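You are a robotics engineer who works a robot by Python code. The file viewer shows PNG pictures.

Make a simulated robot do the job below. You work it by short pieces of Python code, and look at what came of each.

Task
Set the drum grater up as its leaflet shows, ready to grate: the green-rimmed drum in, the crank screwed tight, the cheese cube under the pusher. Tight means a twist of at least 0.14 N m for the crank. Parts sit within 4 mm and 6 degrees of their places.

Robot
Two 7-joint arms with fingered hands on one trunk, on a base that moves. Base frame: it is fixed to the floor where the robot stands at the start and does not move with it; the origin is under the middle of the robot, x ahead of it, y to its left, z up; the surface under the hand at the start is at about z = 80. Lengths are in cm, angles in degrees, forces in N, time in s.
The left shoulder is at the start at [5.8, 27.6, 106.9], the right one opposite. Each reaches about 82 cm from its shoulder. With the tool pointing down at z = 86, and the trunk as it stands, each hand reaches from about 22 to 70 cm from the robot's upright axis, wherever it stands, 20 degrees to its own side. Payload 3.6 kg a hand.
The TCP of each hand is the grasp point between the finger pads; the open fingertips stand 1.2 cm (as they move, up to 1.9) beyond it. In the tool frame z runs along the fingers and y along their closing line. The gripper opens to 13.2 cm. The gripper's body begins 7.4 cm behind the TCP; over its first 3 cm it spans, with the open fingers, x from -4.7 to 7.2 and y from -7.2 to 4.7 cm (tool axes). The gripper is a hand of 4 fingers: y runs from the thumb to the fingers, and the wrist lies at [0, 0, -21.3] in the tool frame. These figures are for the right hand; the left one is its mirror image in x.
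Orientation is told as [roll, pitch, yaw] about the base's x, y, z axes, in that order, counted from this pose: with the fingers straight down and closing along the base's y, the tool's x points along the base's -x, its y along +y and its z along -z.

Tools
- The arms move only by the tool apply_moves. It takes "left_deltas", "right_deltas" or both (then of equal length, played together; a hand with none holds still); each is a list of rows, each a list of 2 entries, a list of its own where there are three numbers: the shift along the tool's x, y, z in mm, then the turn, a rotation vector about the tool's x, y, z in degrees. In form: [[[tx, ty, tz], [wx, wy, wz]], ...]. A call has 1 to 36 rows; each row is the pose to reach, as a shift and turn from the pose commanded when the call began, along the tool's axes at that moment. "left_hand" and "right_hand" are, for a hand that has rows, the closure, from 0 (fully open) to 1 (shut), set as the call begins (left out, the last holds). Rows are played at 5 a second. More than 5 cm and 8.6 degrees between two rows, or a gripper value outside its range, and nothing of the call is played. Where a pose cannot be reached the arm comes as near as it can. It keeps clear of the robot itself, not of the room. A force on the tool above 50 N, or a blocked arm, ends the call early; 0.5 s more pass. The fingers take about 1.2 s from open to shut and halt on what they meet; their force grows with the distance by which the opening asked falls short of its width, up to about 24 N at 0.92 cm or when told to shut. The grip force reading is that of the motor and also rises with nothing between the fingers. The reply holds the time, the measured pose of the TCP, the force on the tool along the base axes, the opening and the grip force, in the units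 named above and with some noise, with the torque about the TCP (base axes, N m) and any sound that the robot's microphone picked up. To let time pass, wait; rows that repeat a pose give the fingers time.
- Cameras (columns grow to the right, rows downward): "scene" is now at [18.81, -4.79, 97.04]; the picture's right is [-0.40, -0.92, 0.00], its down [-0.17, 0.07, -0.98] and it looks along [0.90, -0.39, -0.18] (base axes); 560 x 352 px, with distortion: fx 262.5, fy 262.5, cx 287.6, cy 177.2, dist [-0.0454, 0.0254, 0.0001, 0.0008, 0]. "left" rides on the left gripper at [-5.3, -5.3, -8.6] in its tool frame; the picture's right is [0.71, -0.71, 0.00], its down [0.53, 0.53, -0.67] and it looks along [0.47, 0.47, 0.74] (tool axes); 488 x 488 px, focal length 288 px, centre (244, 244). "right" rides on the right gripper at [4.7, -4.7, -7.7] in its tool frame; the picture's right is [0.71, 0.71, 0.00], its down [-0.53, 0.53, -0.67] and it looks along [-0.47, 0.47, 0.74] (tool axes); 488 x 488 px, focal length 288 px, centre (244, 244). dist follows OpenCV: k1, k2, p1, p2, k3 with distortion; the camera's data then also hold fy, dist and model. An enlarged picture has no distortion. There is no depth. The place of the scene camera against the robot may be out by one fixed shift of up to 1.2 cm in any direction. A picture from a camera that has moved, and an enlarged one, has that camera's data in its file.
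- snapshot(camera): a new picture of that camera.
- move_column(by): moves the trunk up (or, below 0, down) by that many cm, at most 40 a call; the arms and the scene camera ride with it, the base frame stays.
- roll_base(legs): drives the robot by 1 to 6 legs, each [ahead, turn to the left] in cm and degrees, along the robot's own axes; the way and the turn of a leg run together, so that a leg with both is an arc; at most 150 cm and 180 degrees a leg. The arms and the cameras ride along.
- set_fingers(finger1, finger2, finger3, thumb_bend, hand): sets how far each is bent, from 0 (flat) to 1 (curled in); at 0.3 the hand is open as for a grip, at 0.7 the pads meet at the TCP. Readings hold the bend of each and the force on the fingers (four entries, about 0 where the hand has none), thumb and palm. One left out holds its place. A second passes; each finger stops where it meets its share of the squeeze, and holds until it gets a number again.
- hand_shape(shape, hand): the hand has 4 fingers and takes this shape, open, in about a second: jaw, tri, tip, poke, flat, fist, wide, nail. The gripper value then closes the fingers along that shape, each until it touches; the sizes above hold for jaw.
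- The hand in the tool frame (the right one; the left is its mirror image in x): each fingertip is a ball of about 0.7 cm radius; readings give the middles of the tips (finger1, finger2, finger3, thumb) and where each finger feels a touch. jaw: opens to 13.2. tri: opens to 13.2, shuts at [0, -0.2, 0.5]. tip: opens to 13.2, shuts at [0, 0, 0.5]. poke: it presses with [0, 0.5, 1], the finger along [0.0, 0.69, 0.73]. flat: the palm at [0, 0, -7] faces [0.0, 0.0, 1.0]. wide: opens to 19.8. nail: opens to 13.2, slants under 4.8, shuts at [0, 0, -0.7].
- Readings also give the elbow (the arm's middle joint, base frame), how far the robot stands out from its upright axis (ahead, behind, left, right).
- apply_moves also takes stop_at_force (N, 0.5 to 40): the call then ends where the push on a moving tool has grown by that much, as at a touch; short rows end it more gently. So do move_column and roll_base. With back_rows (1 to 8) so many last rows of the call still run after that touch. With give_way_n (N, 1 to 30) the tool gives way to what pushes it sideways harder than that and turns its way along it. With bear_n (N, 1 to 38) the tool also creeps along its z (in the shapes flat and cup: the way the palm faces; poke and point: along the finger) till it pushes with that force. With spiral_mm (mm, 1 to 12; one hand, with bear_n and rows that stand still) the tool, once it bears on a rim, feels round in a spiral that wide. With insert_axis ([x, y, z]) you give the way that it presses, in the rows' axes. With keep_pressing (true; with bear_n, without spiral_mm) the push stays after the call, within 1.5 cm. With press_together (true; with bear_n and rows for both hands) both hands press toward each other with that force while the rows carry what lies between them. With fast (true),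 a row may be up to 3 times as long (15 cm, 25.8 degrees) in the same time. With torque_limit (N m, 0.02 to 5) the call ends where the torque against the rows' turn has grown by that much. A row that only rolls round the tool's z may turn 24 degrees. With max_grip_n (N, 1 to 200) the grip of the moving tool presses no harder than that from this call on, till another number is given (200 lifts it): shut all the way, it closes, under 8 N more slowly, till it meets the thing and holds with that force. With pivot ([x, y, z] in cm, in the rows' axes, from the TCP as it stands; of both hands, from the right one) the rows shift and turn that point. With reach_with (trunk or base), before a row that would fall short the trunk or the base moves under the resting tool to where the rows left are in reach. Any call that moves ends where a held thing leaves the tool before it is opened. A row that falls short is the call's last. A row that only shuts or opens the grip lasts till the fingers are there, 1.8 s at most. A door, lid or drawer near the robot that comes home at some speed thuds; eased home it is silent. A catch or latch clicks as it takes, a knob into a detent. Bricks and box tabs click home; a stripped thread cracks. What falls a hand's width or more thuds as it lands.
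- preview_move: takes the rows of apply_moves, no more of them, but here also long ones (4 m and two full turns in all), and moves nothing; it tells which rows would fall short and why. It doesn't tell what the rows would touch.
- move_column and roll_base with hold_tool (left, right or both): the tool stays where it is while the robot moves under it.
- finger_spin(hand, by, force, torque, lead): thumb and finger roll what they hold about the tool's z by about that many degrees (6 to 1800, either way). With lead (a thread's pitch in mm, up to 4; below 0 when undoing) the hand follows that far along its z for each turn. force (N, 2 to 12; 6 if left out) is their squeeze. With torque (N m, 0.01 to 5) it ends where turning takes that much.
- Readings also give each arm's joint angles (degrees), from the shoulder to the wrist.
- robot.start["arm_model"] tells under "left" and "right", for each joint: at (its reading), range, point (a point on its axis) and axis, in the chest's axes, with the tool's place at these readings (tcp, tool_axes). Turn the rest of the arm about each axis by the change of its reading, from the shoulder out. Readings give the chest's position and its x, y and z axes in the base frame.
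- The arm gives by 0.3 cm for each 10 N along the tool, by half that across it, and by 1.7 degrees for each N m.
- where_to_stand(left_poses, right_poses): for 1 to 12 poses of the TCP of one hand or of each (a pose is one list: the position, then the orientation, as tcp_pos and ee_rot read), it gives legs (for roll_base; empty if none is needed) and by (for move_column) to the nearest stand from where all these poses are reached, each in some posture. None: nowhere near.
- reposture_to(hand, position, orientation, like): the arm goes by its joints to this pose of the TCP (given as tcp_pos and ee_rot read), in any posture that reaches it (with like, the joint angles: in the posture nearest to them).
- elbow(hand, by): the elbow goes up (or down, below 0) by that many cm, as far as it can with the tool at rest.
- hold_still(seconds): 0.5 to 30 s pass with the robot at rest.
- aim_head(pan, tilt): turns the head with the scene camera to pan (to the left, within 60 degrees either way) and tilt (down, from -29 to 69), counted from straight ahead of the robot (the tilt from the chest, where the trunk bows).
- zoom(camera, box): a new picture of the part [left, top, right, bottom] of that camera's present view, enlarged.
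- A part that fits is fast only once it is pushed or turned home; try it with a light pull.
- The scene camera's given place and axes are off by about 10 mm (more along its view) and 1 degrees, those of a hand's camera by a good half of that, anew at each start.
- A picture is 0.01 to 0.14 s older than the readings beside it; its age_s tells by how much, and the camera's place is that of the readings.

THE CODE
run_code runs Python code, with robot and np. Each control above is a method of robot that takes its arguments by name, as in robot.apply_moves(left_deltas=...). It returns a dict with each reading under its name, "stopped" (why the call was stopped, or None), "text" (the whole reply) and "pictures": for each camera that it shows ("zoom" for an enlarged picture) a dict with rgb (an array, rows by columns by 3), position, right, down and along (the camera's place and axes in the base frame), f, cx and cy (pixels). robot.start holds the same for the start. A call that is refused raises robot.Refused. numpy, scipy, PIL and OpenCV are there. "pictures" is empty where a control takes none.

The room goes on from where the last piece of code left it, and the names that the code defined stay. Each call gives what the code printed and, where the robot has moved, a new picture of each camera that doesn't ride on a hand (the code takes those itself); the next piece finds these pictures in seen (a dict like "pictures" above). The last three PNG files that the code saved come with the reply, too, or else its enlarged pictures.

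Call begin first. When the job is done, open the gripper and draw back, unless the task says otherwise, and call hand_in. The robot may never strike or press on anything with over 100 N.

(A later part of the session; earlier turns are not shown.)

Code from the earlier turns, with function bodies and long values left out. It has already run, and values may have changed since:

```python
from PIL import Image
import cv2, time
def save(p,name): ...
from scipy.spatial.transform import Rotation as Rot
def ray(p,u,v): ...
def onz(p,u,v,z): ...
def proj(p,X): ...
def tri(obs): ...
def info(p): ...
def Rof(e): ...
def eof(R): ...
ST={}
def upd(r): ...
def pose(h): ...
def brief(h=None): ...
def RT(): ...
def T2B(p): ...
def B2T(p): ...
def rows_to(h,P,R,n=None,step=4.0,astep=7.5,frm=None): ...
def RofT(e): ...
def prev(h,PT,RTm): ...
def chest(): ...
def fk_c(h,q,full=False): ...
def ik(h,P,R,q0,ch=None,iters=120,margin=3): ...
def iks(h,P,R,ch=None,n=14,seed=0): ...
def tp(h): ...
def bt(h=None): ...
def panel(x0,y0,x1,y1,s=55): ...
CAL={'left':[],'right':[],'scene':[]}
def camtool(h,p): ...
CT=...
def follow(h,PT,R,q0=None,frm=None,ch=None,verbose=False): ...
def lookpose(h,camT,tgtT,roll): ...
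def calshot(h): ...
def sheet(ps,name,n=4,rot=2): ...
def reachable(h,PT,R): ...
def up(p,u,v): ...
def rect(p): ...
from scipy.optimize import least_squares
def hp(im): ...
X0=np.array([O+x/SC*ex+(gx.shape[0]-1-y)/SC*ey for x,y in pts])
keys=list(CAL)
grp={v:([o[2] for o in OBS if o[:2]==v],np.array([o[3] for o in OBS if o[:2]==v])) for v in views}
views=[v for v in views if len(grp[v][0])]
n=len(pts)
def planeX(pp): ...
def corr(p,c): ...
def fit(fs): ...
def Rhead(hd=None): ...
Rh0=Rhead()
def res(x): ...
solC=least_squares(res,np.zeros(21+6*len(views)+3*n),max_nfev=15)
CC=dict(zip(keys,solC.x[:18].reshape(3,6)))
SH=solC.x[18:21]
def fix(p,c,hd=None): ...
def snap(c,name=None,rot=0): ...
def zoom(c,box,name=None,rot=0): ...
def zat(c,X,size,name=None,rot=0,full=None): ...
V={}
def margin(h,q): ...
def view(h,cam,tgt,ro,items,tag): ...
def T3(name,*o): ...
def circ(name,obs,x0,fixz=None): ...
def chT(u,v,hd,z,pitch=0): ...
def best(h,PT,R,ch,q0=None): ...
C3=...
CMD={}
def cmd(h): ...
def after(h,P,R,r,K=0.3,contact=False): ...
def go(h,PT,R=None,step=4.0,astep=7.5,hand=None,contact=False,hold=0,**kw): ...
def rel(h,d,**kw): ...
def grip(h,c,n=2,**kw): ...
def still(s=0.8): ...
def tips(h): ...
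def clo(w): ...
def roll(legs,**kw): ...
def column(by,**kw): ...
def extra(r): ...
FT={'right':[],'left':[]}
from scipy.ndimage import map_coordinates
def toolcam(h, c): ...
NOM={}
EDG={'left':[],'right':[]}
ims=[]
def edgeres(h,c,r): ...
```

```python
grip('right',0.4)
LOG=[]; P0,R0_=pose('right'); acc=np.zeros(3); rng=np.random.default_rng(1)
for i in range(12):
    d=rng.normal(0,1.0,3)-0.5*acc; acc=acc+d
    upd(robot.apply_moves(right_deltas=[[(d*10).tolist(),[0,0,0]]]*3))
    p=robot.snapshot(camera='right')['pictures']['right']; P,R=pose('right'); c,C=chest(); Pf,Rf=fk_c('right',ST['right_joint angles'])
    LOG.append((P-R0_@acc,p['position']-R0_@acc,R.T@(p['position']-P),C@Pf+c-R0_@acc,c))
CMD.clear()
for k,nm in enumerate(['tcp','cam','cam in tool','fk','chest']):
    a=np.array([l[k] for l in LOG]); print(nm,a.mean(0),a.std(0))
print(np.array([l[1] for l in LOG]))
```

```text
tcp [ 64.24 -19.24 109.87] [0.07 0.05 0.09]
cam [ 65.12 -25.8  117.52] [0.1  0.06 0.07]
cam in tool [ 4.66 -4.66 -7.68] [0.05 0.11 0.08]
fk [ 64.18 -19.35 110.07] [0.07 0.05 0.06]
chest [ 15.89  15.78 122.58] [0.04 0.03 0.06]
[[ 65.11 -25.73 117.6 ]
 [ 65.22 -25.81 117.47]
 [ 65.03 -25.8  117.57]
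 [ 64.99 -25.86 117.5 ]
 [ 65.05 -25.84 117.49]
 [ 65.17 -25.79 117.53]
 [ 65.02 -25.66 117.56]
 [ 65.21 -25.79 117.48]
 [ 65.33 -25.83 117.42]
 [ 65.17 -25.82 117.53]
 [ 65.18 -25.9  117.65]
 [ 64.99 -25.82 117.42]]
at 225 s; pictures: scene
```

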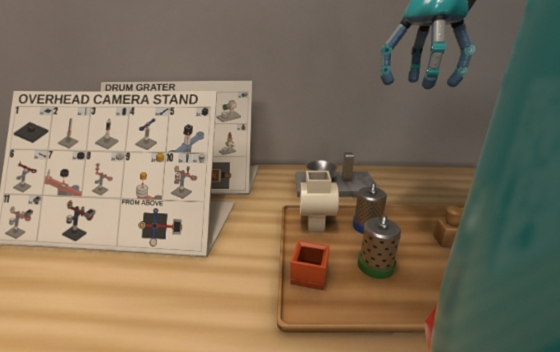

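```python
NOM['right']=(np.array([4.68,-4.68,-7.7]),Rot.from_matrix(np.array([[.7071,.7071,0],[-.526,.526,-.668],[-.472,.472,.744]]).T).as_matrix())
NOM['left']=(np.array([-5.3,-5.3,-8.58]),Rot.from_matrix(np.array([[.7071,-.7071,0],[.526,.526,-.668],[.472,.472,.744]]).T).as_matrix())
CP=[list(o) for o in C3.values()]
CP+=[[('s1green',821-560,80),('r3green',184,283)],[('s1crank',360,157),('r1crank',374,678-488),('s1push',520,801-700)],[('s1red',190,443-350),('r3red2',149,149)],[('s1red',362,474-350),('r3red2',320,298)],[('s1cheese',827-560,468-350),('r2cheese',224,213)],[('s1cheese',946-560,612-350),('r2cheese',340,404)],[('s1push',374,952-700),('r1push',866-488,392)]]
CP[4].append(('s5',362,251)); CP[5].append(('s5',405,250))
CP[0].append(('s5',174,198));CP[1].append(('s5',286,198));CP[2].append(('s5',301,244));CP[3].append(('s5',179,246))
def vg(k): return 's1b' if k in('s1green','s1red','s1cheese','s1push','s1bowl') else k[:2]
vgs=sorted({vg(o[0]) for c in CP for o in c}); XP0=np.array([tri([(V[a],u,v) for a,u,v in c])[0] for c in CP])
HD={'s1':-0.5,'s1b':-0.5,'s5':62.1}
nv=len(views)
def unpack(x):
    i=0;o=[]
    for s in (18,3,2,6*nv,3*n,6*len(vgs),3*len(CP)): o.append(x[i:i+s]); i+=s
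    return o
def edgeres2(h,c,r,dz):
    cam=toolcam(h,c); T=np.array([e[0] for e in EDG[h]])+[0,0,dz]-cam['position']; uv=np.array([e[1] for e in EDG[h]])
    d=cam['along']+((uv[:,0]-244)/287.5)[:,None]*cam['right']+((uv[:,1]-244)/287.5)[:,None]*cam['down']; d/=np.linalg.norm(d,axis=1)[:,None]
    return np.linalg.norm(np.cross(T,d),axis=1)-r
def res(x):
    cs,sh,tt,dv,dX,dg,dP=unpack(x); cs=cs.reshape(3,6); dv=dv.reshape(-1,6); X=X0+dX.reshape(-1,3); dg=dg.reshape(-1,6); XP=XP0+dP.reshape(-1,3)
    out=[]
    for (k,i),d in zip(views,dv):
        js,uv=grp[(k,i)]; q=corr(CAL[k][i],cs[keys.index(k)]+d)
        if k=='scene': q['position']=q['position']+Rh0@sh
        out.append(((proj(q,X[js])-uv)/0.15).ravel())
    for c,Xp in zip(CP,XP):
        for a,u,v in c:
            k=V[a]['cam']; q=corr(V[a],cs[keys.index(k)]-CC[k]+dg[vgs.index(vg(a))])
            if k=='scene': q['position']=q['position']+Rhead(HD[vg(a)])@(sh-SH)
            out.append((proj(q,Xp)-[u,v])/2.0)
    for h in('left','right'): out.append(edgeres2(h,cs[keys.index(h)],0.75+tt[0],tt[1])/0.3)
    sg=np.array([.07]*3+[.06]*3)
    out+= [(dv/sg).ravel(),(dg/sg).ravel(),(cs/np.array([1,1,3,1,1,1])).ravel(),sh/0.7,tt/0.2,(X-X0).ravel()/10]
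    return np.concatenate(out)
x0=np.r_[solC.x[:21],0,0,solC.x[21:],np.zeros(6*len(vgs)+3*len(CP))]
t0=time.time(); solD=least_squares(res,x0,max_nfev=8); cs,sh,tt,dv,dX,dg,dP=unpack(solD.x)
print(time.time()-t0,solD.cost,cs.reshape(3,6),sh,tt); print(dv.reshape(-1,6).std(0),dict(zip(vgs,dg.reshape(-1,6)))); print(XP0+dP.reshape(-1,3))
cov=np.linalg.inv(solD.jac.T@solD.jac); print(np.sqrt(np.diag(cov))[:21])
```

```text
10.998804807662964 320.20138043654833 [[ 0.2   0.    1.02 -0.38  0.17  0.2 ]
 [ 0.11 -0.21 -2.4  -0.21  0.22  0.34]
 [-0.92 -0.22 -0.64  0.22  0.46  0.52]] [-0.27  0.09 -0.76] [-0.08 -0.1 ]
[0.05 0.07 0.04 0.04 0.03 0.03] {'l1': array([ 0.06, -0.  , -0.02,  0.02,  0.01, -0.01]), 'r1': array([-0.02,  0.  , -0.  , -0.  , -0.01,  0.  ]), 'r2': array([-0.05, -0.02,  0.01,  0.01, -0.02,  0.  ]), 'r3': array([ 0.06, -0.01,  0.  , -0.01,  0.  ,  0.01]), 's1': array([ 0.04,  0.01,  0.01, -0.  ,  0.04,  0.  ]), 's1b': array([ 0.03, -0.  , -0.05, -0.01,  0.02, -0.  ]), 's5': array([-0.08,  0.01,  0.02, -0.01, -0.06, -0.  ])}
[[67.52 27.02 92.01]
 [67.61 22.8  92.04]
 [63.41 22.69 92.06]
 [63.31 26.9  92.  ]
 [84.02 16.38 81.95]
 [84.12 14.2  81.97]
 [86.19 14.39 89.26]
 [86.02 16.39 89.35]
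 [90.28 28.85 81.9 ]
 [79.59  7.84 81.83]
 [54.63 15.72 90.35]
 [68.28 -8.55 82.62]
 [55.36 28.57 85.07]
 [54.24 23.7  85.05]
 [50.63 -7.51 83.47]
 [46.7  -8.52 83.53]
 [59.04 -0.58 84.8 ]]
[0.03 0.04 0.08 0.04 0.04 0.06 0.03 0.04 0.09 0.04 0.04 0.06 0.09 0.12
 0.09 0.05 0.04 0.06 0.07 0.11 0.14]
at 225 s; pictures: none, as the robot has not moved
```

```python
CC=dict(zip(keys,cs.reshape(3,6))); SH=sh.copy()
for h in('left','right'):
    c=toolcam(h,CC[h]); CT[h]=(c['position'],np.array([c['right'],c['down'],c['along']]).T)
def after(h,P,R,r,K=0.2,contact=False):
    pm,Rm=pose(h)
    if r['stopped'] or np.linalg.norm(pm-P)>(1.5 if contact else 0.6): CMD[h]=None; return
    if contact: K=0
    w=Rot.from_matrix(R.T@Rm).as_rotvec()
    CMD[h]=(P+K*(pm-P),R@Rot.from_rotvec(K*w).as_matrix())
def cp(h): return B2T(cmd(h)[0])
def ce(h): return eof(RT().T@cmd(h)[1])
def hcam(p,h):
    "replace the noisy camera place by the one from the tracked tool pose"
    P,R=cmd(h); t,Rt=CT[h]; q=dict(p); q['position']=B2T(P+R@t); q['right'],q['down'],q['along']=(RT().T@R@Rt).T; return q
def draw(p,segs,name=None,col=(0,255,0),im=None,scale=1):
    im=np.asarray(p['rgb']).astype(np.uint8).copy() if im is None else im
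    for s in segs:
        uv=proj(p,np.array(s)); cv2.polylines(im,[np.round(uv*16).astype(np.int32)],False,col,1,cv2.LINE_AA,4)
    if name: Image.fromarray(im).resize((im.shape[1]*scale,im.shape[0]*scale)).save(name)
    return im
def sq(c,s,yaw,s2=None):
    s2=s if s2 is None else s2
    R=Rot.from_euler('z',yaw,degrees=True).as_matrix(); return np.array(c)+np.array([[1,1,0],[1,-1,0],[-1,-1,0],[-1,1,0],[1,1,0]])*[s/2,s2/2,0]@R.T
def ring(c,r,ax=(0,0,1)):
    ax=np.array(ax,float); ax/=np.linalg.norm(ax); a=np.cross(ax,[1,0.01,0.3]); a/=np.linalg.norm(a); b=np.cross(ax,a); t=np.linspace(0,2*np.pi,49)[:,None]
    return np.array(c)+r*(np.cos(t)*a+np.sin(t)*b)
go('right',[65.46,24.85,104],RofT([0,0,91.4]),hand=clo(6.6)); go('right',[65.46,24.85,99]); go('right',[65.46,24.85,96]); still(); bt('right')
p=V['r8']=hcam(zat('right',[65.46,24.85,92],9),'right'); draw(p,[sq([65.46,24.85,92.03],4.21,1.4)],'a.png')
```

```text
right T [65.36 24.91 96.1 ] [ 0.   0.1 91.4] F [ 0.94 -0.75  0.2 ] Tq [-0.02  0.01  0.  ] w 6.68 ff [0.1, 0.1, 0.1, 0.0, 0.1, 0.0] 
   q [43.8, 107.0, -67.1, 119.7, -86.0, 61.4, 86.3] elb [ 61.33  -0.21 130.95]
t 229.3 stopped None base [ 6.8  20.96] 62.1 chest [  6.92  21.28 122.43]
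at 229 s; pictures: scene, a.png
```

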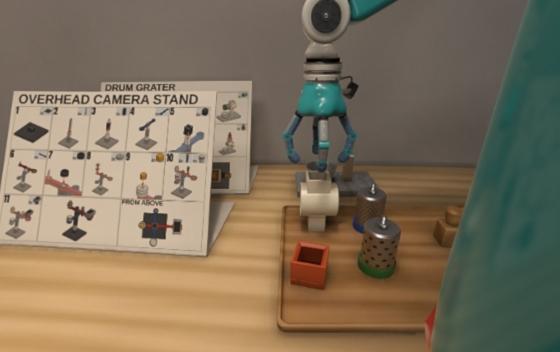

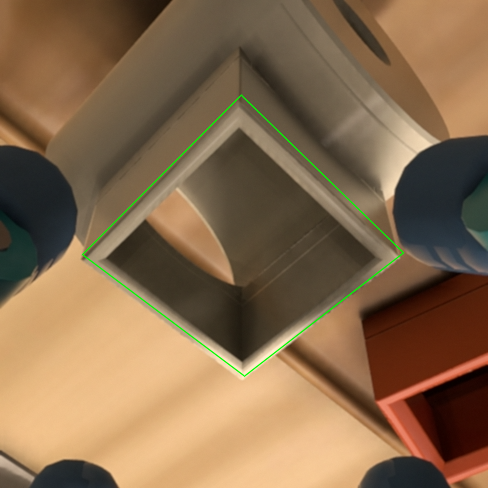

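```python
print([onz(p,u,v,92.03) for u,v in [(240,100),(400,255),(244,380),(81,259)]])
go('right',[65.42,24.89,91.75],step=1.2,stop_at_force=3); 
V['h0']=hcam(zat('right',[65.46,24.85,90],11),'right'); V['h0s']=zat('scene',[65.46,24.85,87],15)
grip('right',1.0,n=3,max_grip_n=14); bt('right'); print(ST['right_fingertips'],ST.get('right_touch'))
V['h1']=hcam(zat('right',[65.46,24.85,90],11),'right'); HG=cmd('right')
rel('right',[0,0,3],step=1); still(); bt('right'); print(ST['right_fingertips'],ST['right_mean force'])
V['h2']=hcam(zat('right',[65.46,24.85,93],11),'right'); V['h2s']=zat('scene',[65.46,24.85,90],15)
sheet([V[k] for k in('h0','h1','h2')],'a.png',n=3,rot=0); sheet([V[k] for k in('h0s','h2s')],'b.png',n=2,rot=0)
```

```text
[array([67.56, 22.87, 92.03]), array([63.4 , 22.77, 92.03]), array([63.22, 26.99, 92.03]), array([67.46, 27.1 , 92.03])]
right T [65.57 24.93 91.77] [ 0.   0.1 91.4] F [-0.22 -0.23  0.7 ] Tq [-0.01 -0.02 -0.03] w 3.86 ff [9.3, 8.2, 8.0, 0.0, 7.9, 0.0] 
   q [40.4, 102.3, -69.2, 117.1, -91.2, 57.4, 88.2] elb [ 62.43   0.76 128.82]
t 233.5 stopped None base [ 6.8  20.96] 62.1 chest [  6.92  21.27 122.43]
[[2.53, -0.02, 0.45], [0.03, 2.67, 0.48], [-2.45, -0.09, 0.51], [0.08, -2.33, 0.44]] [[2.17, 0.03, 0.51], [0.0, 2.24, 0.55], [-2.02, -0.01, 0.5], [0.01, -1.99, 0.52]]
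right T [65.47 24.92 94.78] [ 0.   0.1 91.4] F [-0.09 -0.27 -2.1 ] Tq [-0.02  0.02  0.01] w 3.87 ff [12.6, 11.4, 12.2, 0.1, 11.0, 0.0] 
   q [42.1, 105.6, -67.1, 119.0, -87.6, 60.1, 86.9] elb [ 61.8   -0.15 130.73]
t 235.3 stopped None base [ 6.8  20.96] 62.1 chest [  6.92  21.28 122.43]
[[2.53, -0.02, 0.45], [0.03, 2.67, 0.48], [-2.41, 0.02, 0.47], [0.06, -2.45, 0.36]] [0.07, -0.16, -2.04]
at 235 s; pictures: scene, a.png, b.png
```

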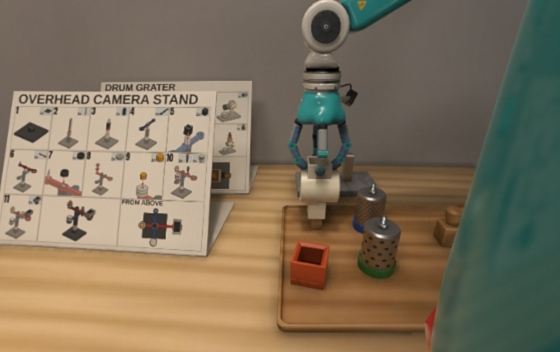

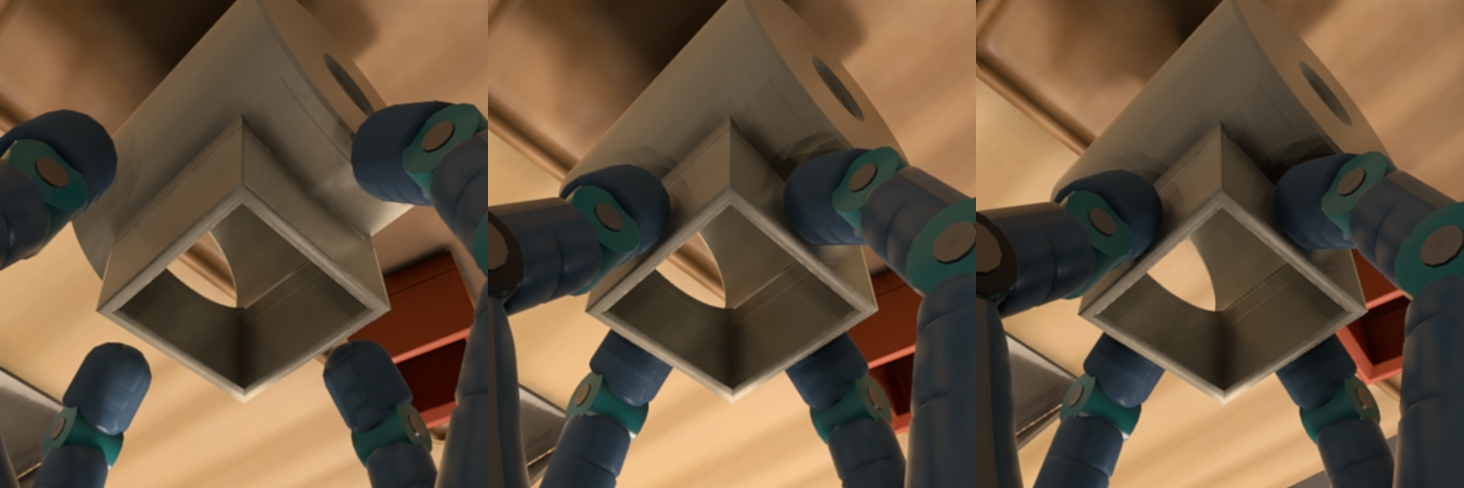

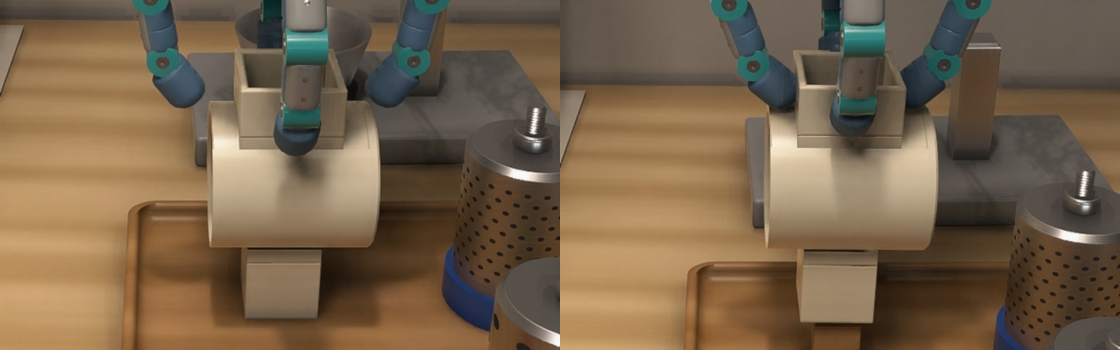

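```python
rel('right',[0,0,4],step=1); rel('right',[0,0,5],step=2); still(); bt('right'); print(ST['right_fingertips'],ST['right_mean force'])
V['h3']=hcam(zat('right',[65.46,24.85,102],11,'a.png'),'right'); V['h3s']=zat('scene',[65.46,24.85,90],24,'b.png')
```

```text
right T [ 65.39  24.92 103.52] [ 0.   0.1 91.4] F [-0.4   0.13 -2.5 ] Tq [ 0.01 -0.05 -0.03] w 3.94 ff [12.7, 12.0, 12.6, 0.0, 11.8, 0.1] 
   q [48.1, 113.2, -59.9, 120.7, -76.5, 70.5, 82.7] elb [ 59.71  -1.92 134.36]
t 238.5 stopped None base [ 6.8  20.96] 62.1 chest [  6.93  21.27 122.43]
[[2.53, -0.02, 0.45], [0.03, 2.67, 0.48], [-2.41, 0.02, 0.47], [0.06, -2.45, 0.36]] [0.13, 0.07, -2.21]
at 238 s; pictures: scene, a.png, b.png
```

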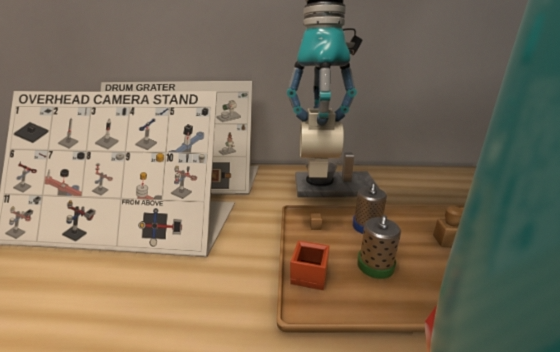

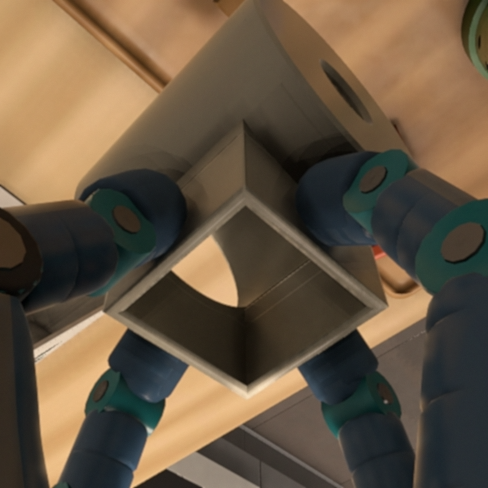

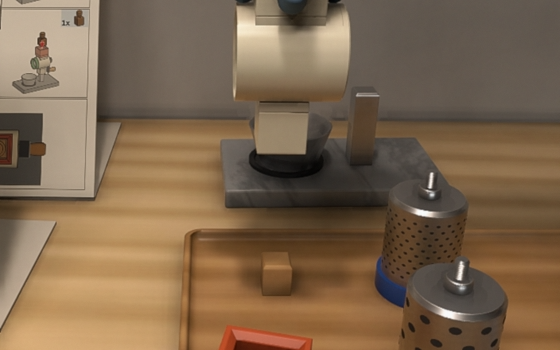

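```python
go('right',[85.15,15.34,104],RofT([0,0,92.3])); 
ims=[]
for yaw in (182.3,2.3,92.3):
    go('right',[85.15,15.34,102],RofT([0,0,yaw])); still(0.6); bt('right')
    V['hs%d'%yaw]=zat('scene',[85.15,15.34,91.5],8); ims.append(V['hs%d'%yaw])
V['h4']=hcam(zat('right',[85.15,15.34,100.25],11,'a.png'),'right')
im=np.vstack([cv2.resize(np.asarray(p['rgb']).astype(np.uint8),None,fx=1.5,fy=1.5,interpolation=cv2.INTER_CUBIC) for p in ims]); Image.fromarray(im).save('b.png')
```

```text
right T [ 85.22  15.42 102.04] [   0.1    0.2 -177.7] F [-0.13  0.04 -2.8 ] Tq [0.03 0.   0.01] w 3.94 ff [12.5, 13.1, 12.2, 0.0, 11.7, 0.1] 
   q [38.2, 105.7, -61.2, 72.3, -66.7, 73.3, -53.4] elb [ 61.6   -0.3  130.53]
t 243.7 stopped None base [ 6.8  20.96] 62.1 chest [  6.94  21.28 122.43]
right T [ 85.13  15.25 102.05] [-0.3 -0.1  2.4] F [ 0.58 -0.26 -2.2 ] Tq [ 0.02 -0.01  0.02] w 3.94 ff [13.3, 12.7, 12.4, 0.0, 11.7, 0.0] 
   q [37.9, 105.7, -60.6, 72.3, -66.9, 73.7, 126.6] elb [ 61.6   -0.3  130.53]
t 249.6 stopped None base [ 6.8  20.96] 62.1 chest [  6.94  21.28 122.43]
right T [ 85.13  15.26 102.05] [-0.1  0.  92.2] F [ 0.71  0.36 -2.  ] Tq [0.03 0.03 0.01] w 3.95 ff [12.9, 12.6, 11.5, 0.1, 11.2, 0.0] 
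   q [34.6, 105.6, -57.0, 72.1, -66.9, 73.8, 36.6] elb [ 61.47  -0.31 130.35]
t 253.3 stopped None base [ 6.8  20.96] 62.1 chest [  6.94  21.28 122.43]
at 253 s; pictures: scene, a.png, b.png
```

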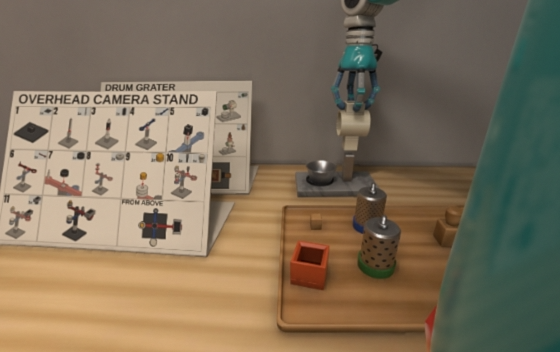

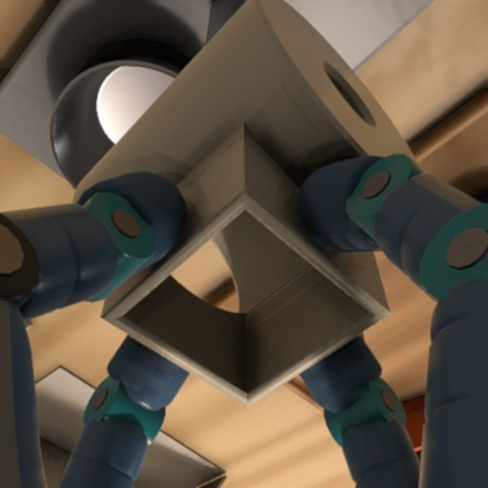

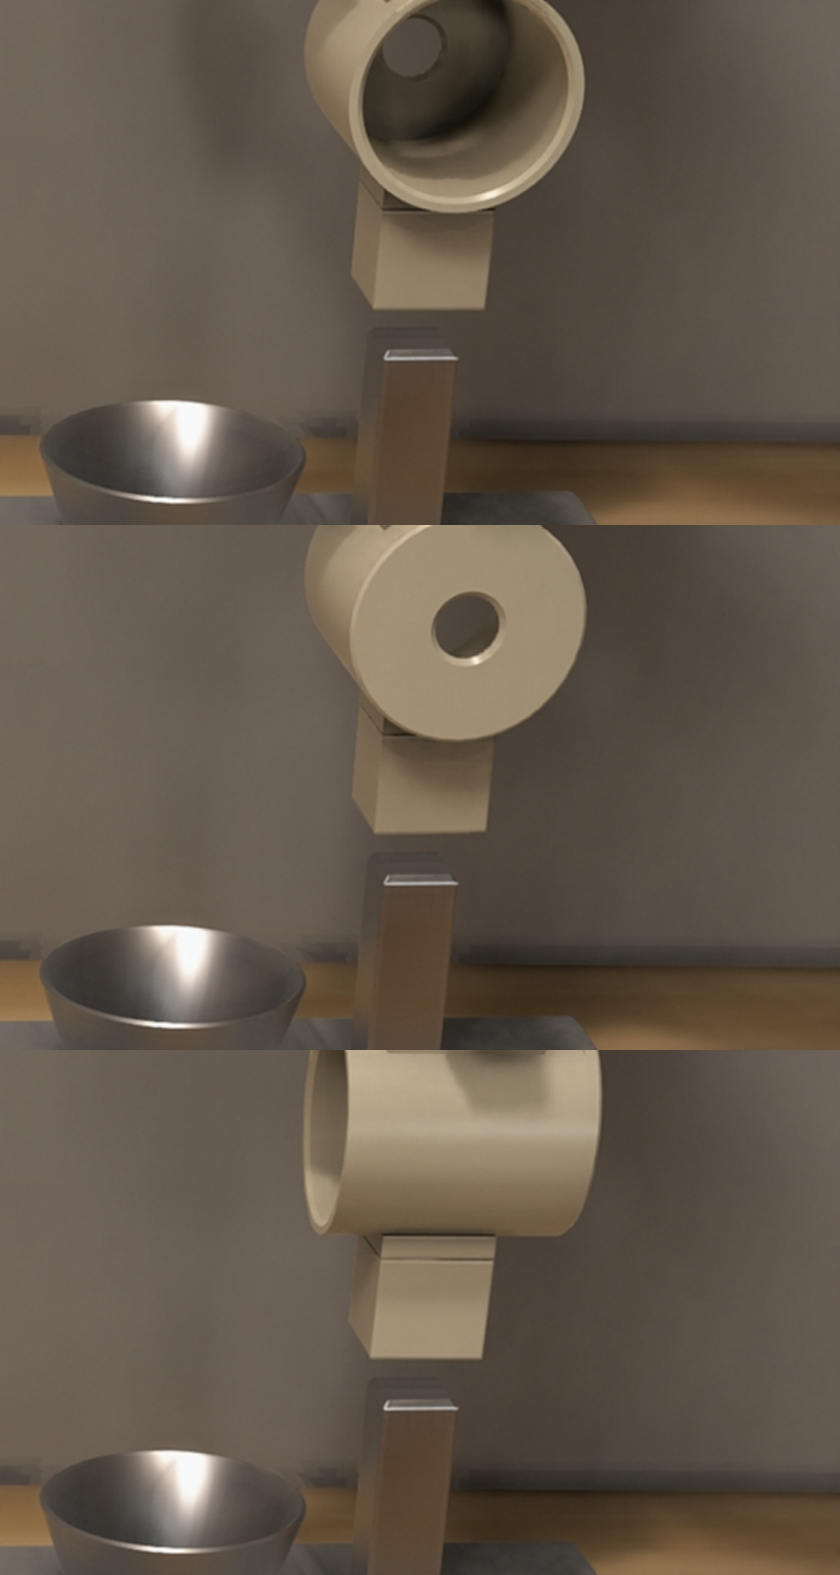

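```python
def onu(p,u,v,U):
    o,d=ray(p,u,v); return o+d*(U-o[0])/d[0]
def onv(p,u,v,W):
    o,d=ray(p,u,v); return o+d*(W-o[1])/d[1]
p=V['hs92']
print('socket',onu(p,371/1.5,308/1.5,83.5),onu(p,482/1.5,308/1.5,83.62),onu(p,349/1.5,271/1.5,86.7))
print('post',onu(p,384/1.5,359/1.5,84.0),onu(p,458/1.5,359/1.5,84.1))
p=V['hs182']
print('open end L R bottom',onu(p,349/1.5,105/1.5,81.9),onu(p,585/1.5,85/1.5,81.9),onu(p,455/1.5,213/1.5,81.9),'inner',onu(p,363/1.5,105/1.5,81.9),onu(p,568/1.5,85/1.5,81.9))
p=V['hs2']
print('hole',onu(p,468/1.5,(629-525)/1.5,81.6),onu(p,431/1.5,(632-525)/1.5,81.6),onu(p,506/1.5,(626-525)/1.5,81.6),cp('right'))
```

```text
socket [83.5  16.84 90.83] [83.62 13.67 90.81] [86.7  16.97 90.9 ]
post [84.   16.24 89.11] [84.1  14.08 89.09]
open end L R bottom [81.9  18.23 97.08] [81.9  12.04 97.63] [81.9  15.11 94.11] inner [81.9  17.86 97.08] [81.9  12.48 97.63]
hole [81.6  15.14 97.19] [81.6  16.11 97.11] [81.6  14.15 97.27] [ 85.15  15.33 102.01]
at 253 s; pictures: none, as the robot has not moved
```

```python
def mf(h): return B2T(ST[h+'_mean force'])
go('right',[85.15,15.23,101]); 
go('right',[85.15,15.23,97.0],step=0.2,stop_at_force=3); still(); bt('right'); print(mf('right'))
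zat('scene',[85.15,15.34,92],12,'a.png');
```

```text
STOPPED stopped in row 20 (right hand): the force on the tool changed by as much as was asked; the commanded pose now lies on the row's line, as far along as the tool got
  >> stopped in row 20 (right hand): the force on the tool changed by as much as was asked; the commanded pose now lies on the row's line, as far along as the tool got
right T [85.23 15.28 97.64] [-0.2  0.  92.2] F [-0.23  0.67  0.8 ] Tq [ 0.   -0.03 -0.04] w 3.97 ff [13.3, 13.3, 12.4, 0.0, 11.4, 0.1] 
   q [31.5, 102.2, -58.6, 71.4, -67.2, 68.4, 36.5] elb [ 62.01   0.39 128.54]
t 259.2 stopped None base [ 6.8  20.96] 62.1 chest [  6.92  21.28 122.43]
[ 0.85 -0.23  0.26]
at 259 s; pictures: scene, a.png
```

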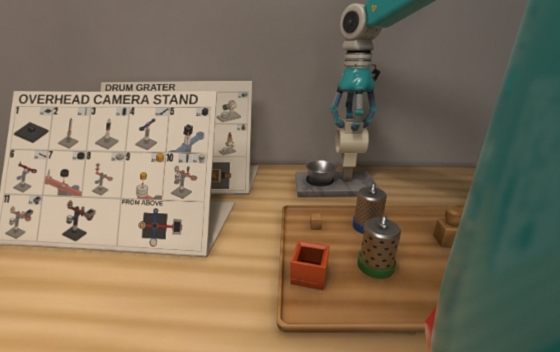

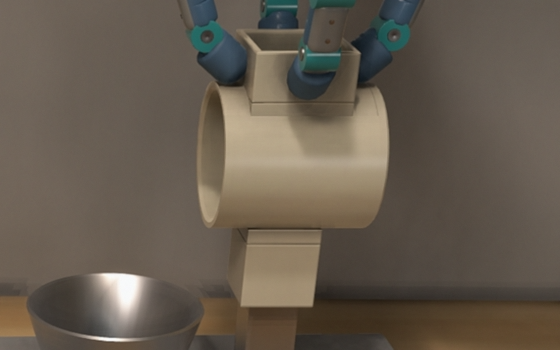

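```python
z0=cp('right')[2]
for i in range(3):
    rel('right',[0,0,-0.15],contact=True,hold=2); print(round(cp('right')[2],2),tp('right')[0],mf('right'))
    if mf('right')[2]>9: break
rel('right',[0,0,z0-cp('right')[2]],contact=True,hold=1)
grip('right',clo(6.6),n=4); rel('right',[0,0,4.2],step=1.5); still(); bt('right')
p=V['h5']=hcam(zat('right',[85.15,15.3,97.9],9,'a.png'),'right'); V['h5s']=zat('scene',[85.15,15.34,92],14,'b.png')
```

```text
97.49 [85.25 15.33 97.63] [0.69 0.03 1.55]
97.34 [85.21 15.32 97.61] [0.67 0.4  4.73]
97.19 [85.18 15.3  97.56] [0.24 0.14 6.02]
right T [ 85.21  15.39 101.66] [ 0.1 -0.1 92.2] F [-0.76  0.4   0.2 ] Tq [ 0.03  0.04 -0.02] w 6.63 ff [0.0, 0.0, 0.0, 0.1, 0.0, 0.1] 
   q [33.8, 105.2, -56.5, 72.0, -67.0, 73.5, 36.6] elb [ 61.66  -0.3  130.24]
t 267.0 stopped None base [ 6.8  20.96] 62.1 chest [  6.96  21.41 122.52]
at 267 s; pictures: scene, a.png, b.png
```

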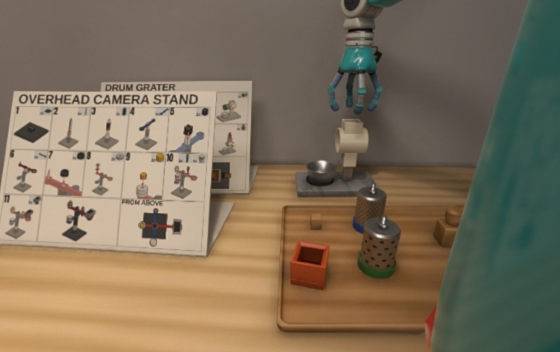

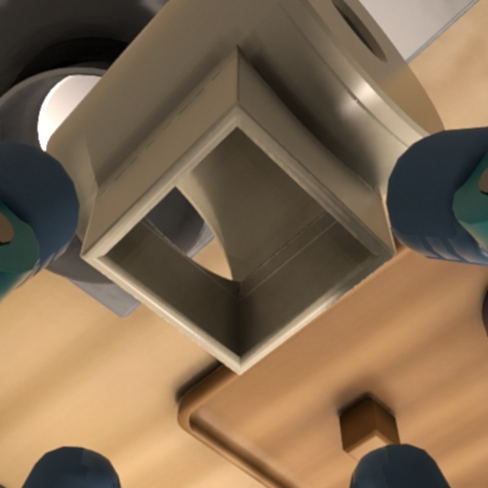

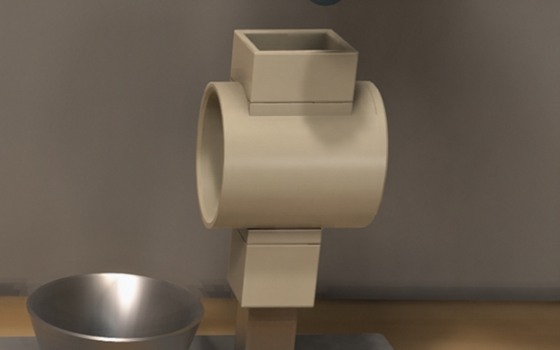

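```python
for z in (97.8,97.9,98.0):
    c4=np.array([onz(V['h5'],u,v,z) for u,v in [(238,107),(395,255),(240,375),(81,256)]]); print(z,c4.mean(0),np.linalg.norm(c4-np.roll(c4,1,0),axis=1),np.degrees(np.arctan2(*((c4[0]+c4[3]-c4[1]-c4[2])[[1,0]]))))
p=V['h5s']; print('scene: chute fl,fr',onu(p,253,53,83.0),onu(p,358,52,83.17),'ends front',onu(p,225,160,82.0),onu(p,387,160,82.3),'socket',onu(p,243,305,83.5),onu(p,313,305,83.6))
go('right',[66,10,106],RofT([0,0,110])); still(0.5)
upd(robot.aim_head(pan=-60,tilt=32)); still(0.5)
V['g1']=zat('scene',[54.6,15.7,85.5],13,'a.png')
def drumsegs(c,ax):
    c=np.array(c,float); ax=np.array(ax,float)
    return [ring(c+ax*s,r,ax) for s,r in DR]
DR=[(0,3.05),(1.5,3.05),(7.2,2.65),(8.3,.8),(9.6,.4)]
draw(V['g1'],drumsegs([54.6,15.65,80.75],[0,0,1]),'a.png',scale=2)
V['g2']=hcam(zat('right',[54.6,15.7,85.5],13),'right'); draw(V['g2'],drumsegs([54.6,15.65,80.75],[0,0,1]),'b.png',scale=2);
```

```text
97.8 [85.04 15.5  97.8 ] [4.2  4.17 4.25 4.27] 2.357534368864022
97.9 [85.09 15.45 97.9 ] [4.17 4.14 4.22 4.24] 2.357534368864032
98.0 [85.13 15.41 98.  ] [4.14 4.11 4.19 4.21] 2.3575343688640307
scene: chute fl,fr [83.   17.28 97.76] [83.17 13.02 97.77] ends front [82.   18.23 93.56] [82.3  11.54 93.5 ] socket [83.5  16.66 86.5 ] [83.6  13.58 86.48]
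at 271 s; pictures: scene, a.png, b.png
```

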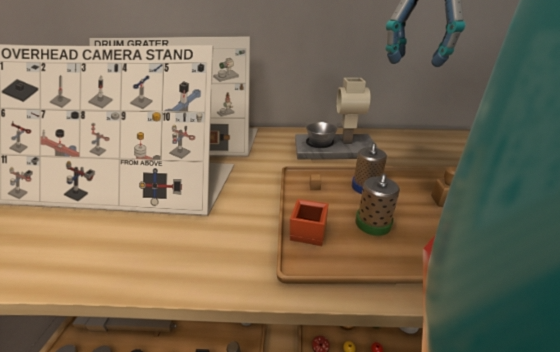

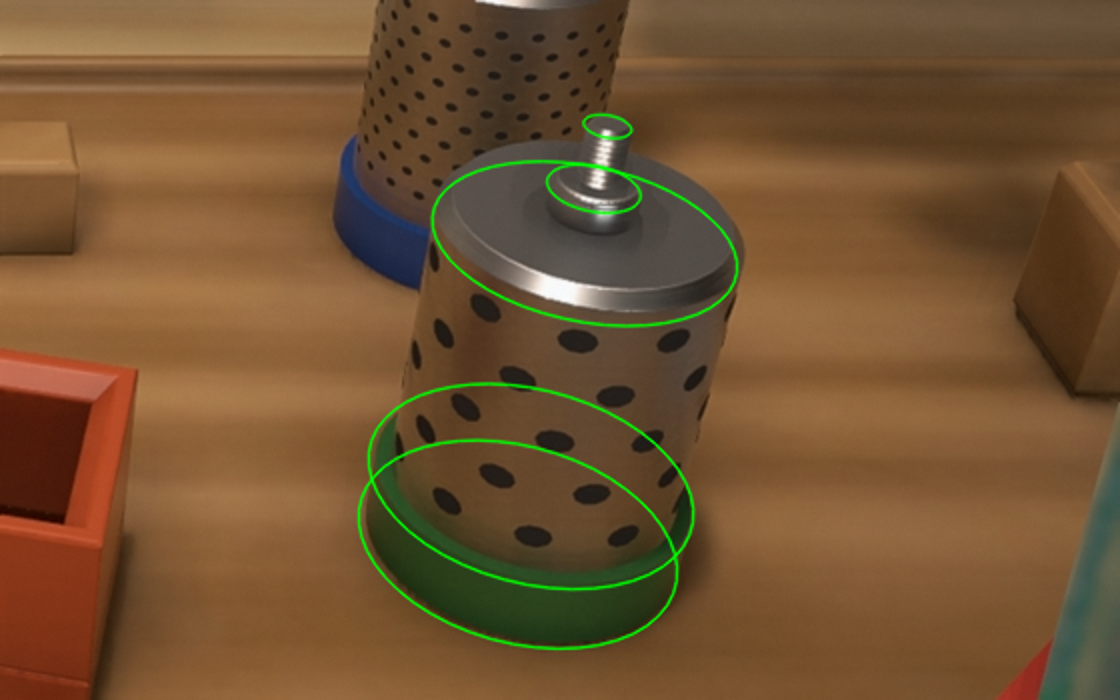

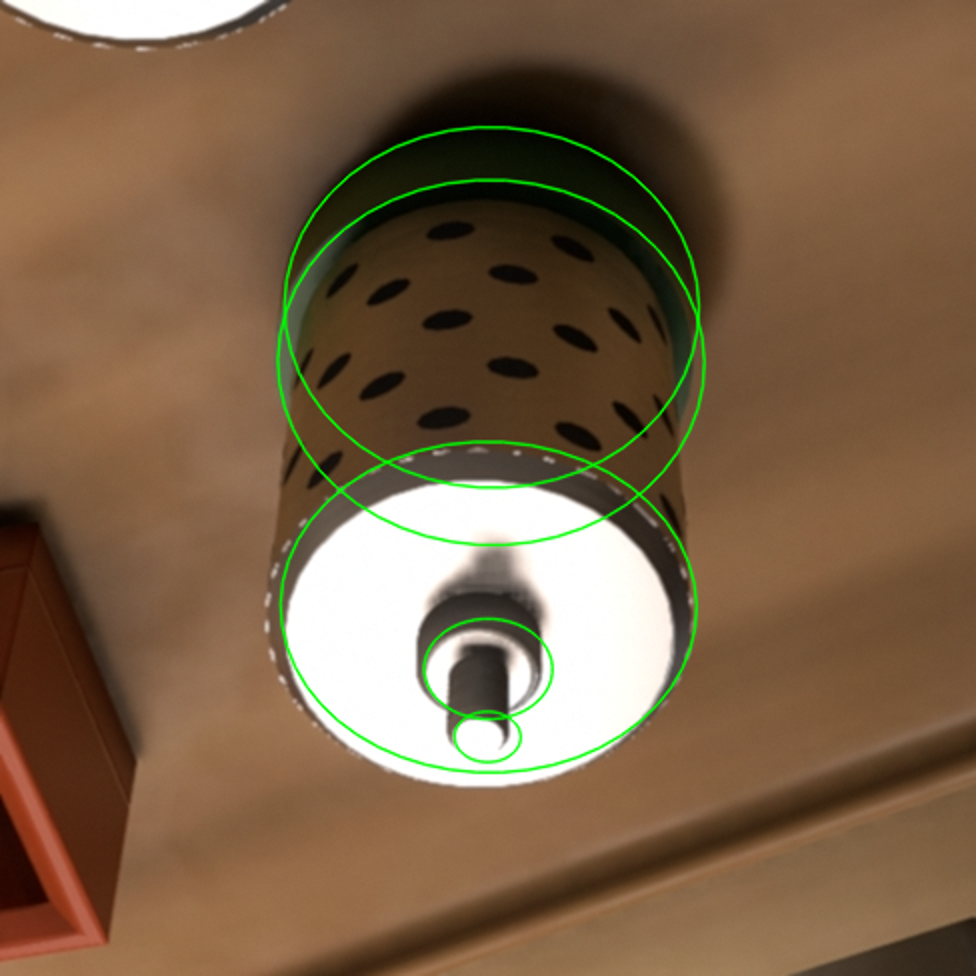

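```python
go('right',[62,16,110],RofT([0,0,92]))
ims=[]
def sh_(s,h='right'):
    upd(robot.hand_shape(shape=s,hand=h)); still(0.6)
def ft(tag,h='right'):
    print(tag,ST[h+'_grip_width'],ST[h+'_bend'],ST[h+'_fingertips']); ims.append(zat('scene',[62,16,113],18))
upd(robot.aim_head(pan=-60,tilt=5))
sh_('tip'); ft('tip'); grip('right',clo(6.1),n=4); ft('tip6')
for i in range(2): upd(robot.set_fingers(finger1=0,finger3=0,hand='right'))
ft('flat13')
sh_('tri'); grip('right',clo(3),n=4); ft('tri')
sh_('poke'); ft('poke'); 
sh_('nail'); grip('right',clo(3),n=4); ft('nail')
sh_('fist'); ft('fist'); sh_('flat'); ft('flat'); sh_('wide'); ft('wide')
sh_('jaw')
sheet(ims,'a.png',n=3,rot=0)
```

```text
tip 13.11 [0.05, 0.3, 0.05, 0.31] [[9.58, 0.02, -1.01], [0.02, 7.31, 0.48], [-9.67, -0.01, -0.98], [0.01, -7.12, 0.46]]
tip6 6.11 [0.04, 0.52, 0.06, 0.51] [[9.7, 0.05, -0.99], [0.0, 3.7, 0.45], [-9.64, -0.03, -0.89], [0.06, -3.74, 0.47]]
flat13 9.49 [0.0, 0.52, 0.0, 0.51] [[10.14, 0.02, -1.52], [0.0, 3.7, 0.45], [-10.18, 0.0, -1.48], [0.06, -3.74, 0.47]]
tri 2.91 [0.61, 0.61, 0.61, 0.61] [[2.2, -0.01, 0.55], [0.01, 2.12, 0.47], [-2.09, 0.04, 0.62], [-0.04, -2.23, 0.46]]
poke 0.0 [0.77, 0.76, 0.76, 0.9] [[1.91, 0.05, -2.64], [-0.02, 1.97, -2.64], [-1.99, 0.04, -2.65], [-0.04, -0.01, 0.48]]
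nail 3.01 [0.07, 0.66, 0.05, 0.54] [[9.4, -0.02, -0.68], [0.02, 2.15, -0.66], [-9.61, -0.02, -0.94], [0.01, -2.15, -0.67]]
fist 0.0 [0.78, 0.76, 0.78, 0.98] [[0.43, -0.01, -1.14], [0.01, 0.64, -0.93], [-0.37, -0.07, -1.03], [0.07, 0.74, -2.07]]
flat 12.58 [0.59, 0.53, 0.58, 0.77] [[1.77, -0.02, 1.18], [-0.03, 2.92, 1.35], [-1.77, -0.02, 1.34], [0.02, 2.23, -0.67]]
wide 19.64 [0.0, 0.0, 0.0, 0.03] [[10.21, 0.02, -1.44], [0.03, 10.37, -1.82], [-10.27, -0.03, -1.73], [0.01, -10.48, -1.91]]
at 297 s; pictures: scene, a.png
```

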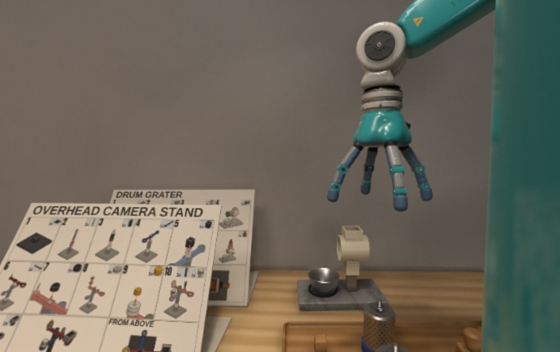

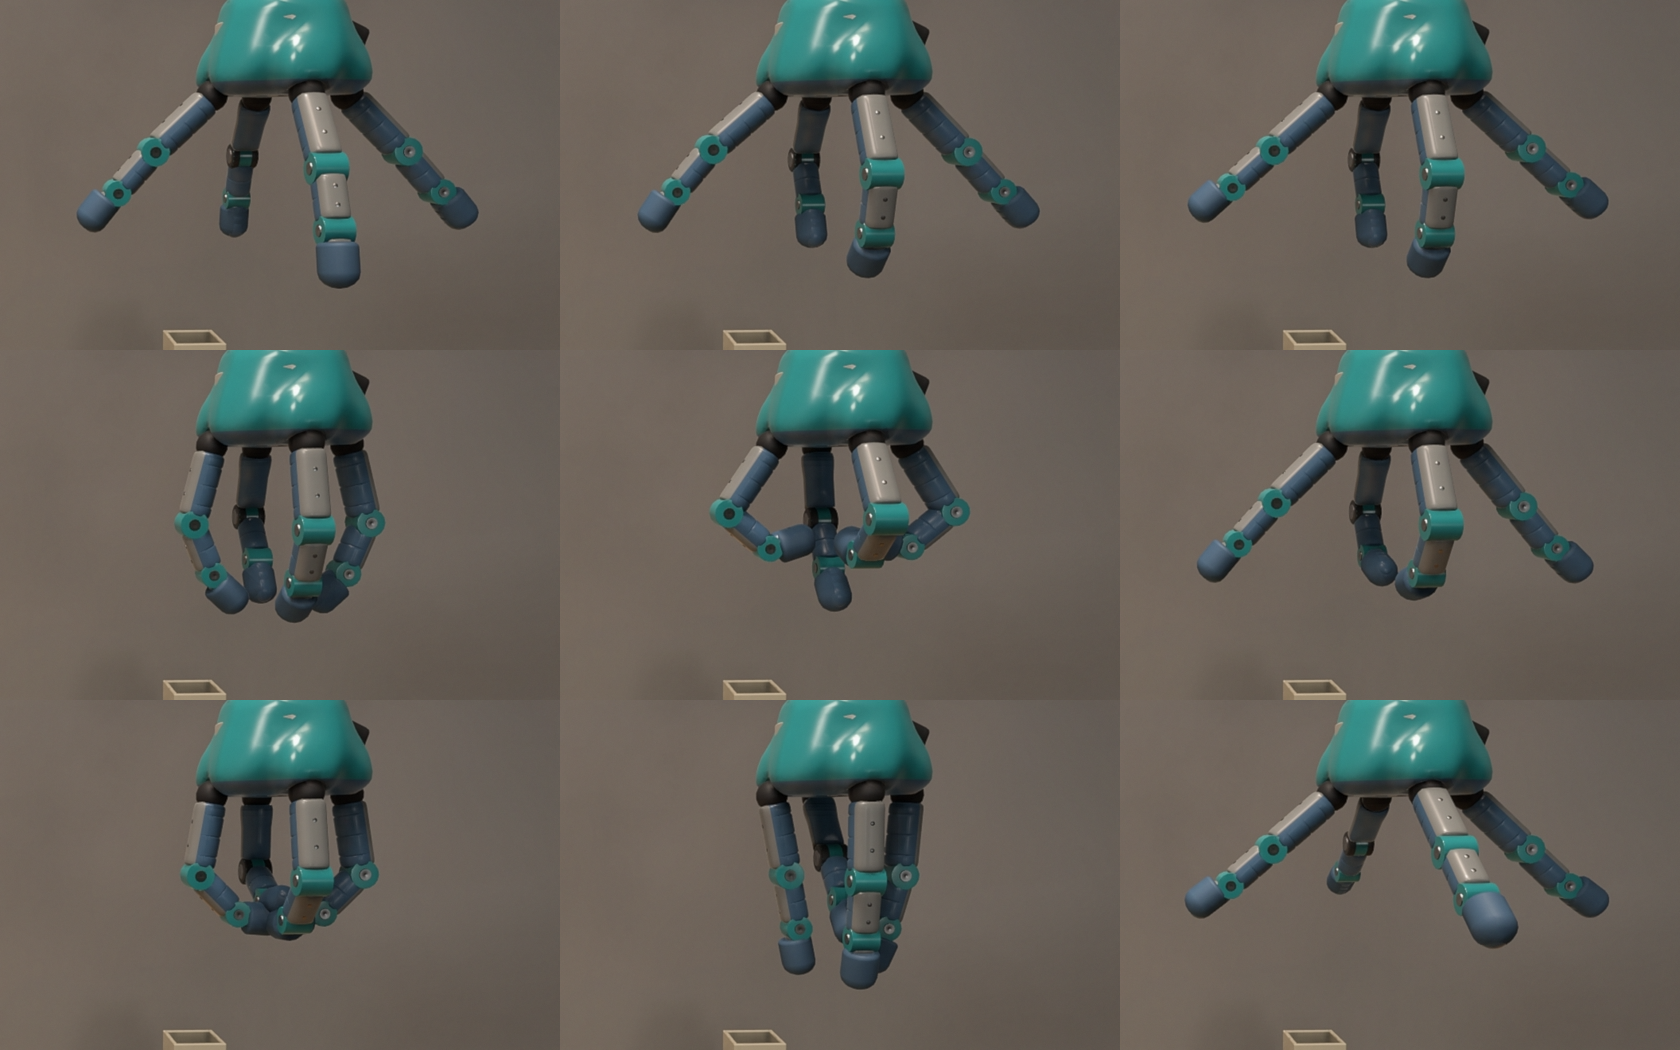

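```python
go('right',[48,40,114],RofT([0,0,92])); bt()
roll([[-13,0],[0,-62]]); bt()
upd(robot.aim_head(pan=0,tilt=69))
```

```text
left T [-13.1   64.88 112.81] [ 0.2 -0.2 43.2] F [0.22 0.23 0.4 ] Tq [ 0.04 -0.01  0.  ] w 13.08 ff [0.0, 0.0, 0.0, 0.1, 0.0, 0.0] 
   q [46.5, 101.8, -27.5, 132.8, -68.7, 93.1, -59.7] elb [-40.6   55.53 131.44]
right T [ 47.9   39.63 114.03] [ 0.   0.2 92. ] F [ 0.58 -0.04  0.6 ] Tq [-0.03  0.01  0.  ] w 13.17 ff [0.0, 0.0, 0.1, 0.1, 0.1, 0.1] 
   q [73.3, 74.1, -46.7, 124.3, -74.2, 103.0, 129.2] elb [ 64.12  16.73 128.21]
t 299.3 stopped None base [ 6.8  20.96] 62.1 chest [  6.93  21.25 122.81]
left T [ 29.76  51.61 112.93] [  0.1  -0.2 -18.8] F [ 0.05 -0.54  0.2 ] Tq [-0.02 -0.02  0.01] w 13.08 ff [0.0, 0.0, 0.1, 0.1, 0.1, 0.0] 
   q [46.7, 101.4, -27.4, 132.9, -68.6, 93.5, -59.2] elb [  8.91  71.55 131.59]
right T [ 36.53 -13.92 114.1 ] [ 0.   0.  30.1] F [ 0.45 -0.22 -0.2 ] Tq [ 0.01 -0.02 -0.03] w 13.17 ff [0.0, 0.0, 0.0, 0.0, 0.1, 0.0] 
   q [73.2, 74.3, -46.5, 124.2, -74.1, 103.1, 128.9] elb [ 24.18 -38.91 128.28]
t 303.8 stopped None base [ 0.52 13.92] 0.6 chest [  1.05  13.58 122.87]
at 306 s; pictures: scene
```

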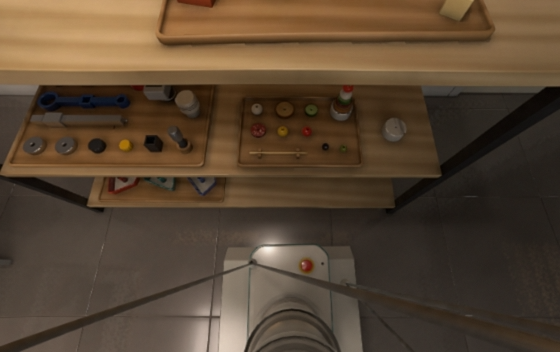

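```python
s=fix(seen['scene'],'scene')
print('base front',[onz(s,290,245,z) for z in (20,27)],[onz(s,228,247,z) for z in (10,15)],'feet',onz(s,101,211,0),onz(s,391,211,0),'shelf',[onz(s,280,207,z) for z in (12,15,20)])
upd(robot.aim_head(pan=0,tilt=20))
go('right',[36.5,-14,120]); go('left',[32,48,120])
for d in (-8,-5,-5,-4):
    column(d); c,C=chest(); p=robot.snapshot(camera='scene')['pictures']['scene']
    print(B2T(c),'pitch',round(np.degrees(np.arcsin(-C[2,0])),1),'head',B2T(p['position']),'sh',B2T(c+C@np.array([3.87,27.6,2.2])),tp('right')[0],ST['stands out'])
```

```text
base front [array([24.91, 13.58, 20.  ]), array([24.07, 13.68, 27.  ])] [array([25.43, 35.41, 10.  ]), array([24.86, 34.33, 15.  ])] feet [40.93 91.8   0.  ] [ 40.76 -28.48   0.  ] shelf [array([39.46, 17.03, 12.  ]), array([38.67, 16.96, 15.  ]), array([37.33, 16.83, 20.  ])]
[  1.47  13.66 115.08] pitch 1.6 head [ 20.29  13.79 105.67] sh [  5.13  41.29 117.17] [ 36.49 -13.97 112.06] [42.7, 25.9, 62.9, 59.0]
[  1.89  13.59 110.06] pitch 2.8 head [ 20.36  13.8  100.56] sh [  5.59  41.22 112.07] [ 36.51 -14.01 107.02] [42.7, 26.0, 63.0, 59.0]
[  2.45  13.62 104.82] pitch 4.5 head [20.47 13.8  95.1 ] sh [  6.21  41.26 106.71] [ 36.49 -13.97 102.03] [42.7, 26.1, 63.1, 59.2]
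[  2.96  13.71 101.13] pitch 6.1 head [20.53 13.81 91.15] sh [  6.77  41.35 102.91] [ 36.47 -13.99  98.03] [42.7, 26.1, 63.3, 59.3]
at 314 s; pictures: scene
```

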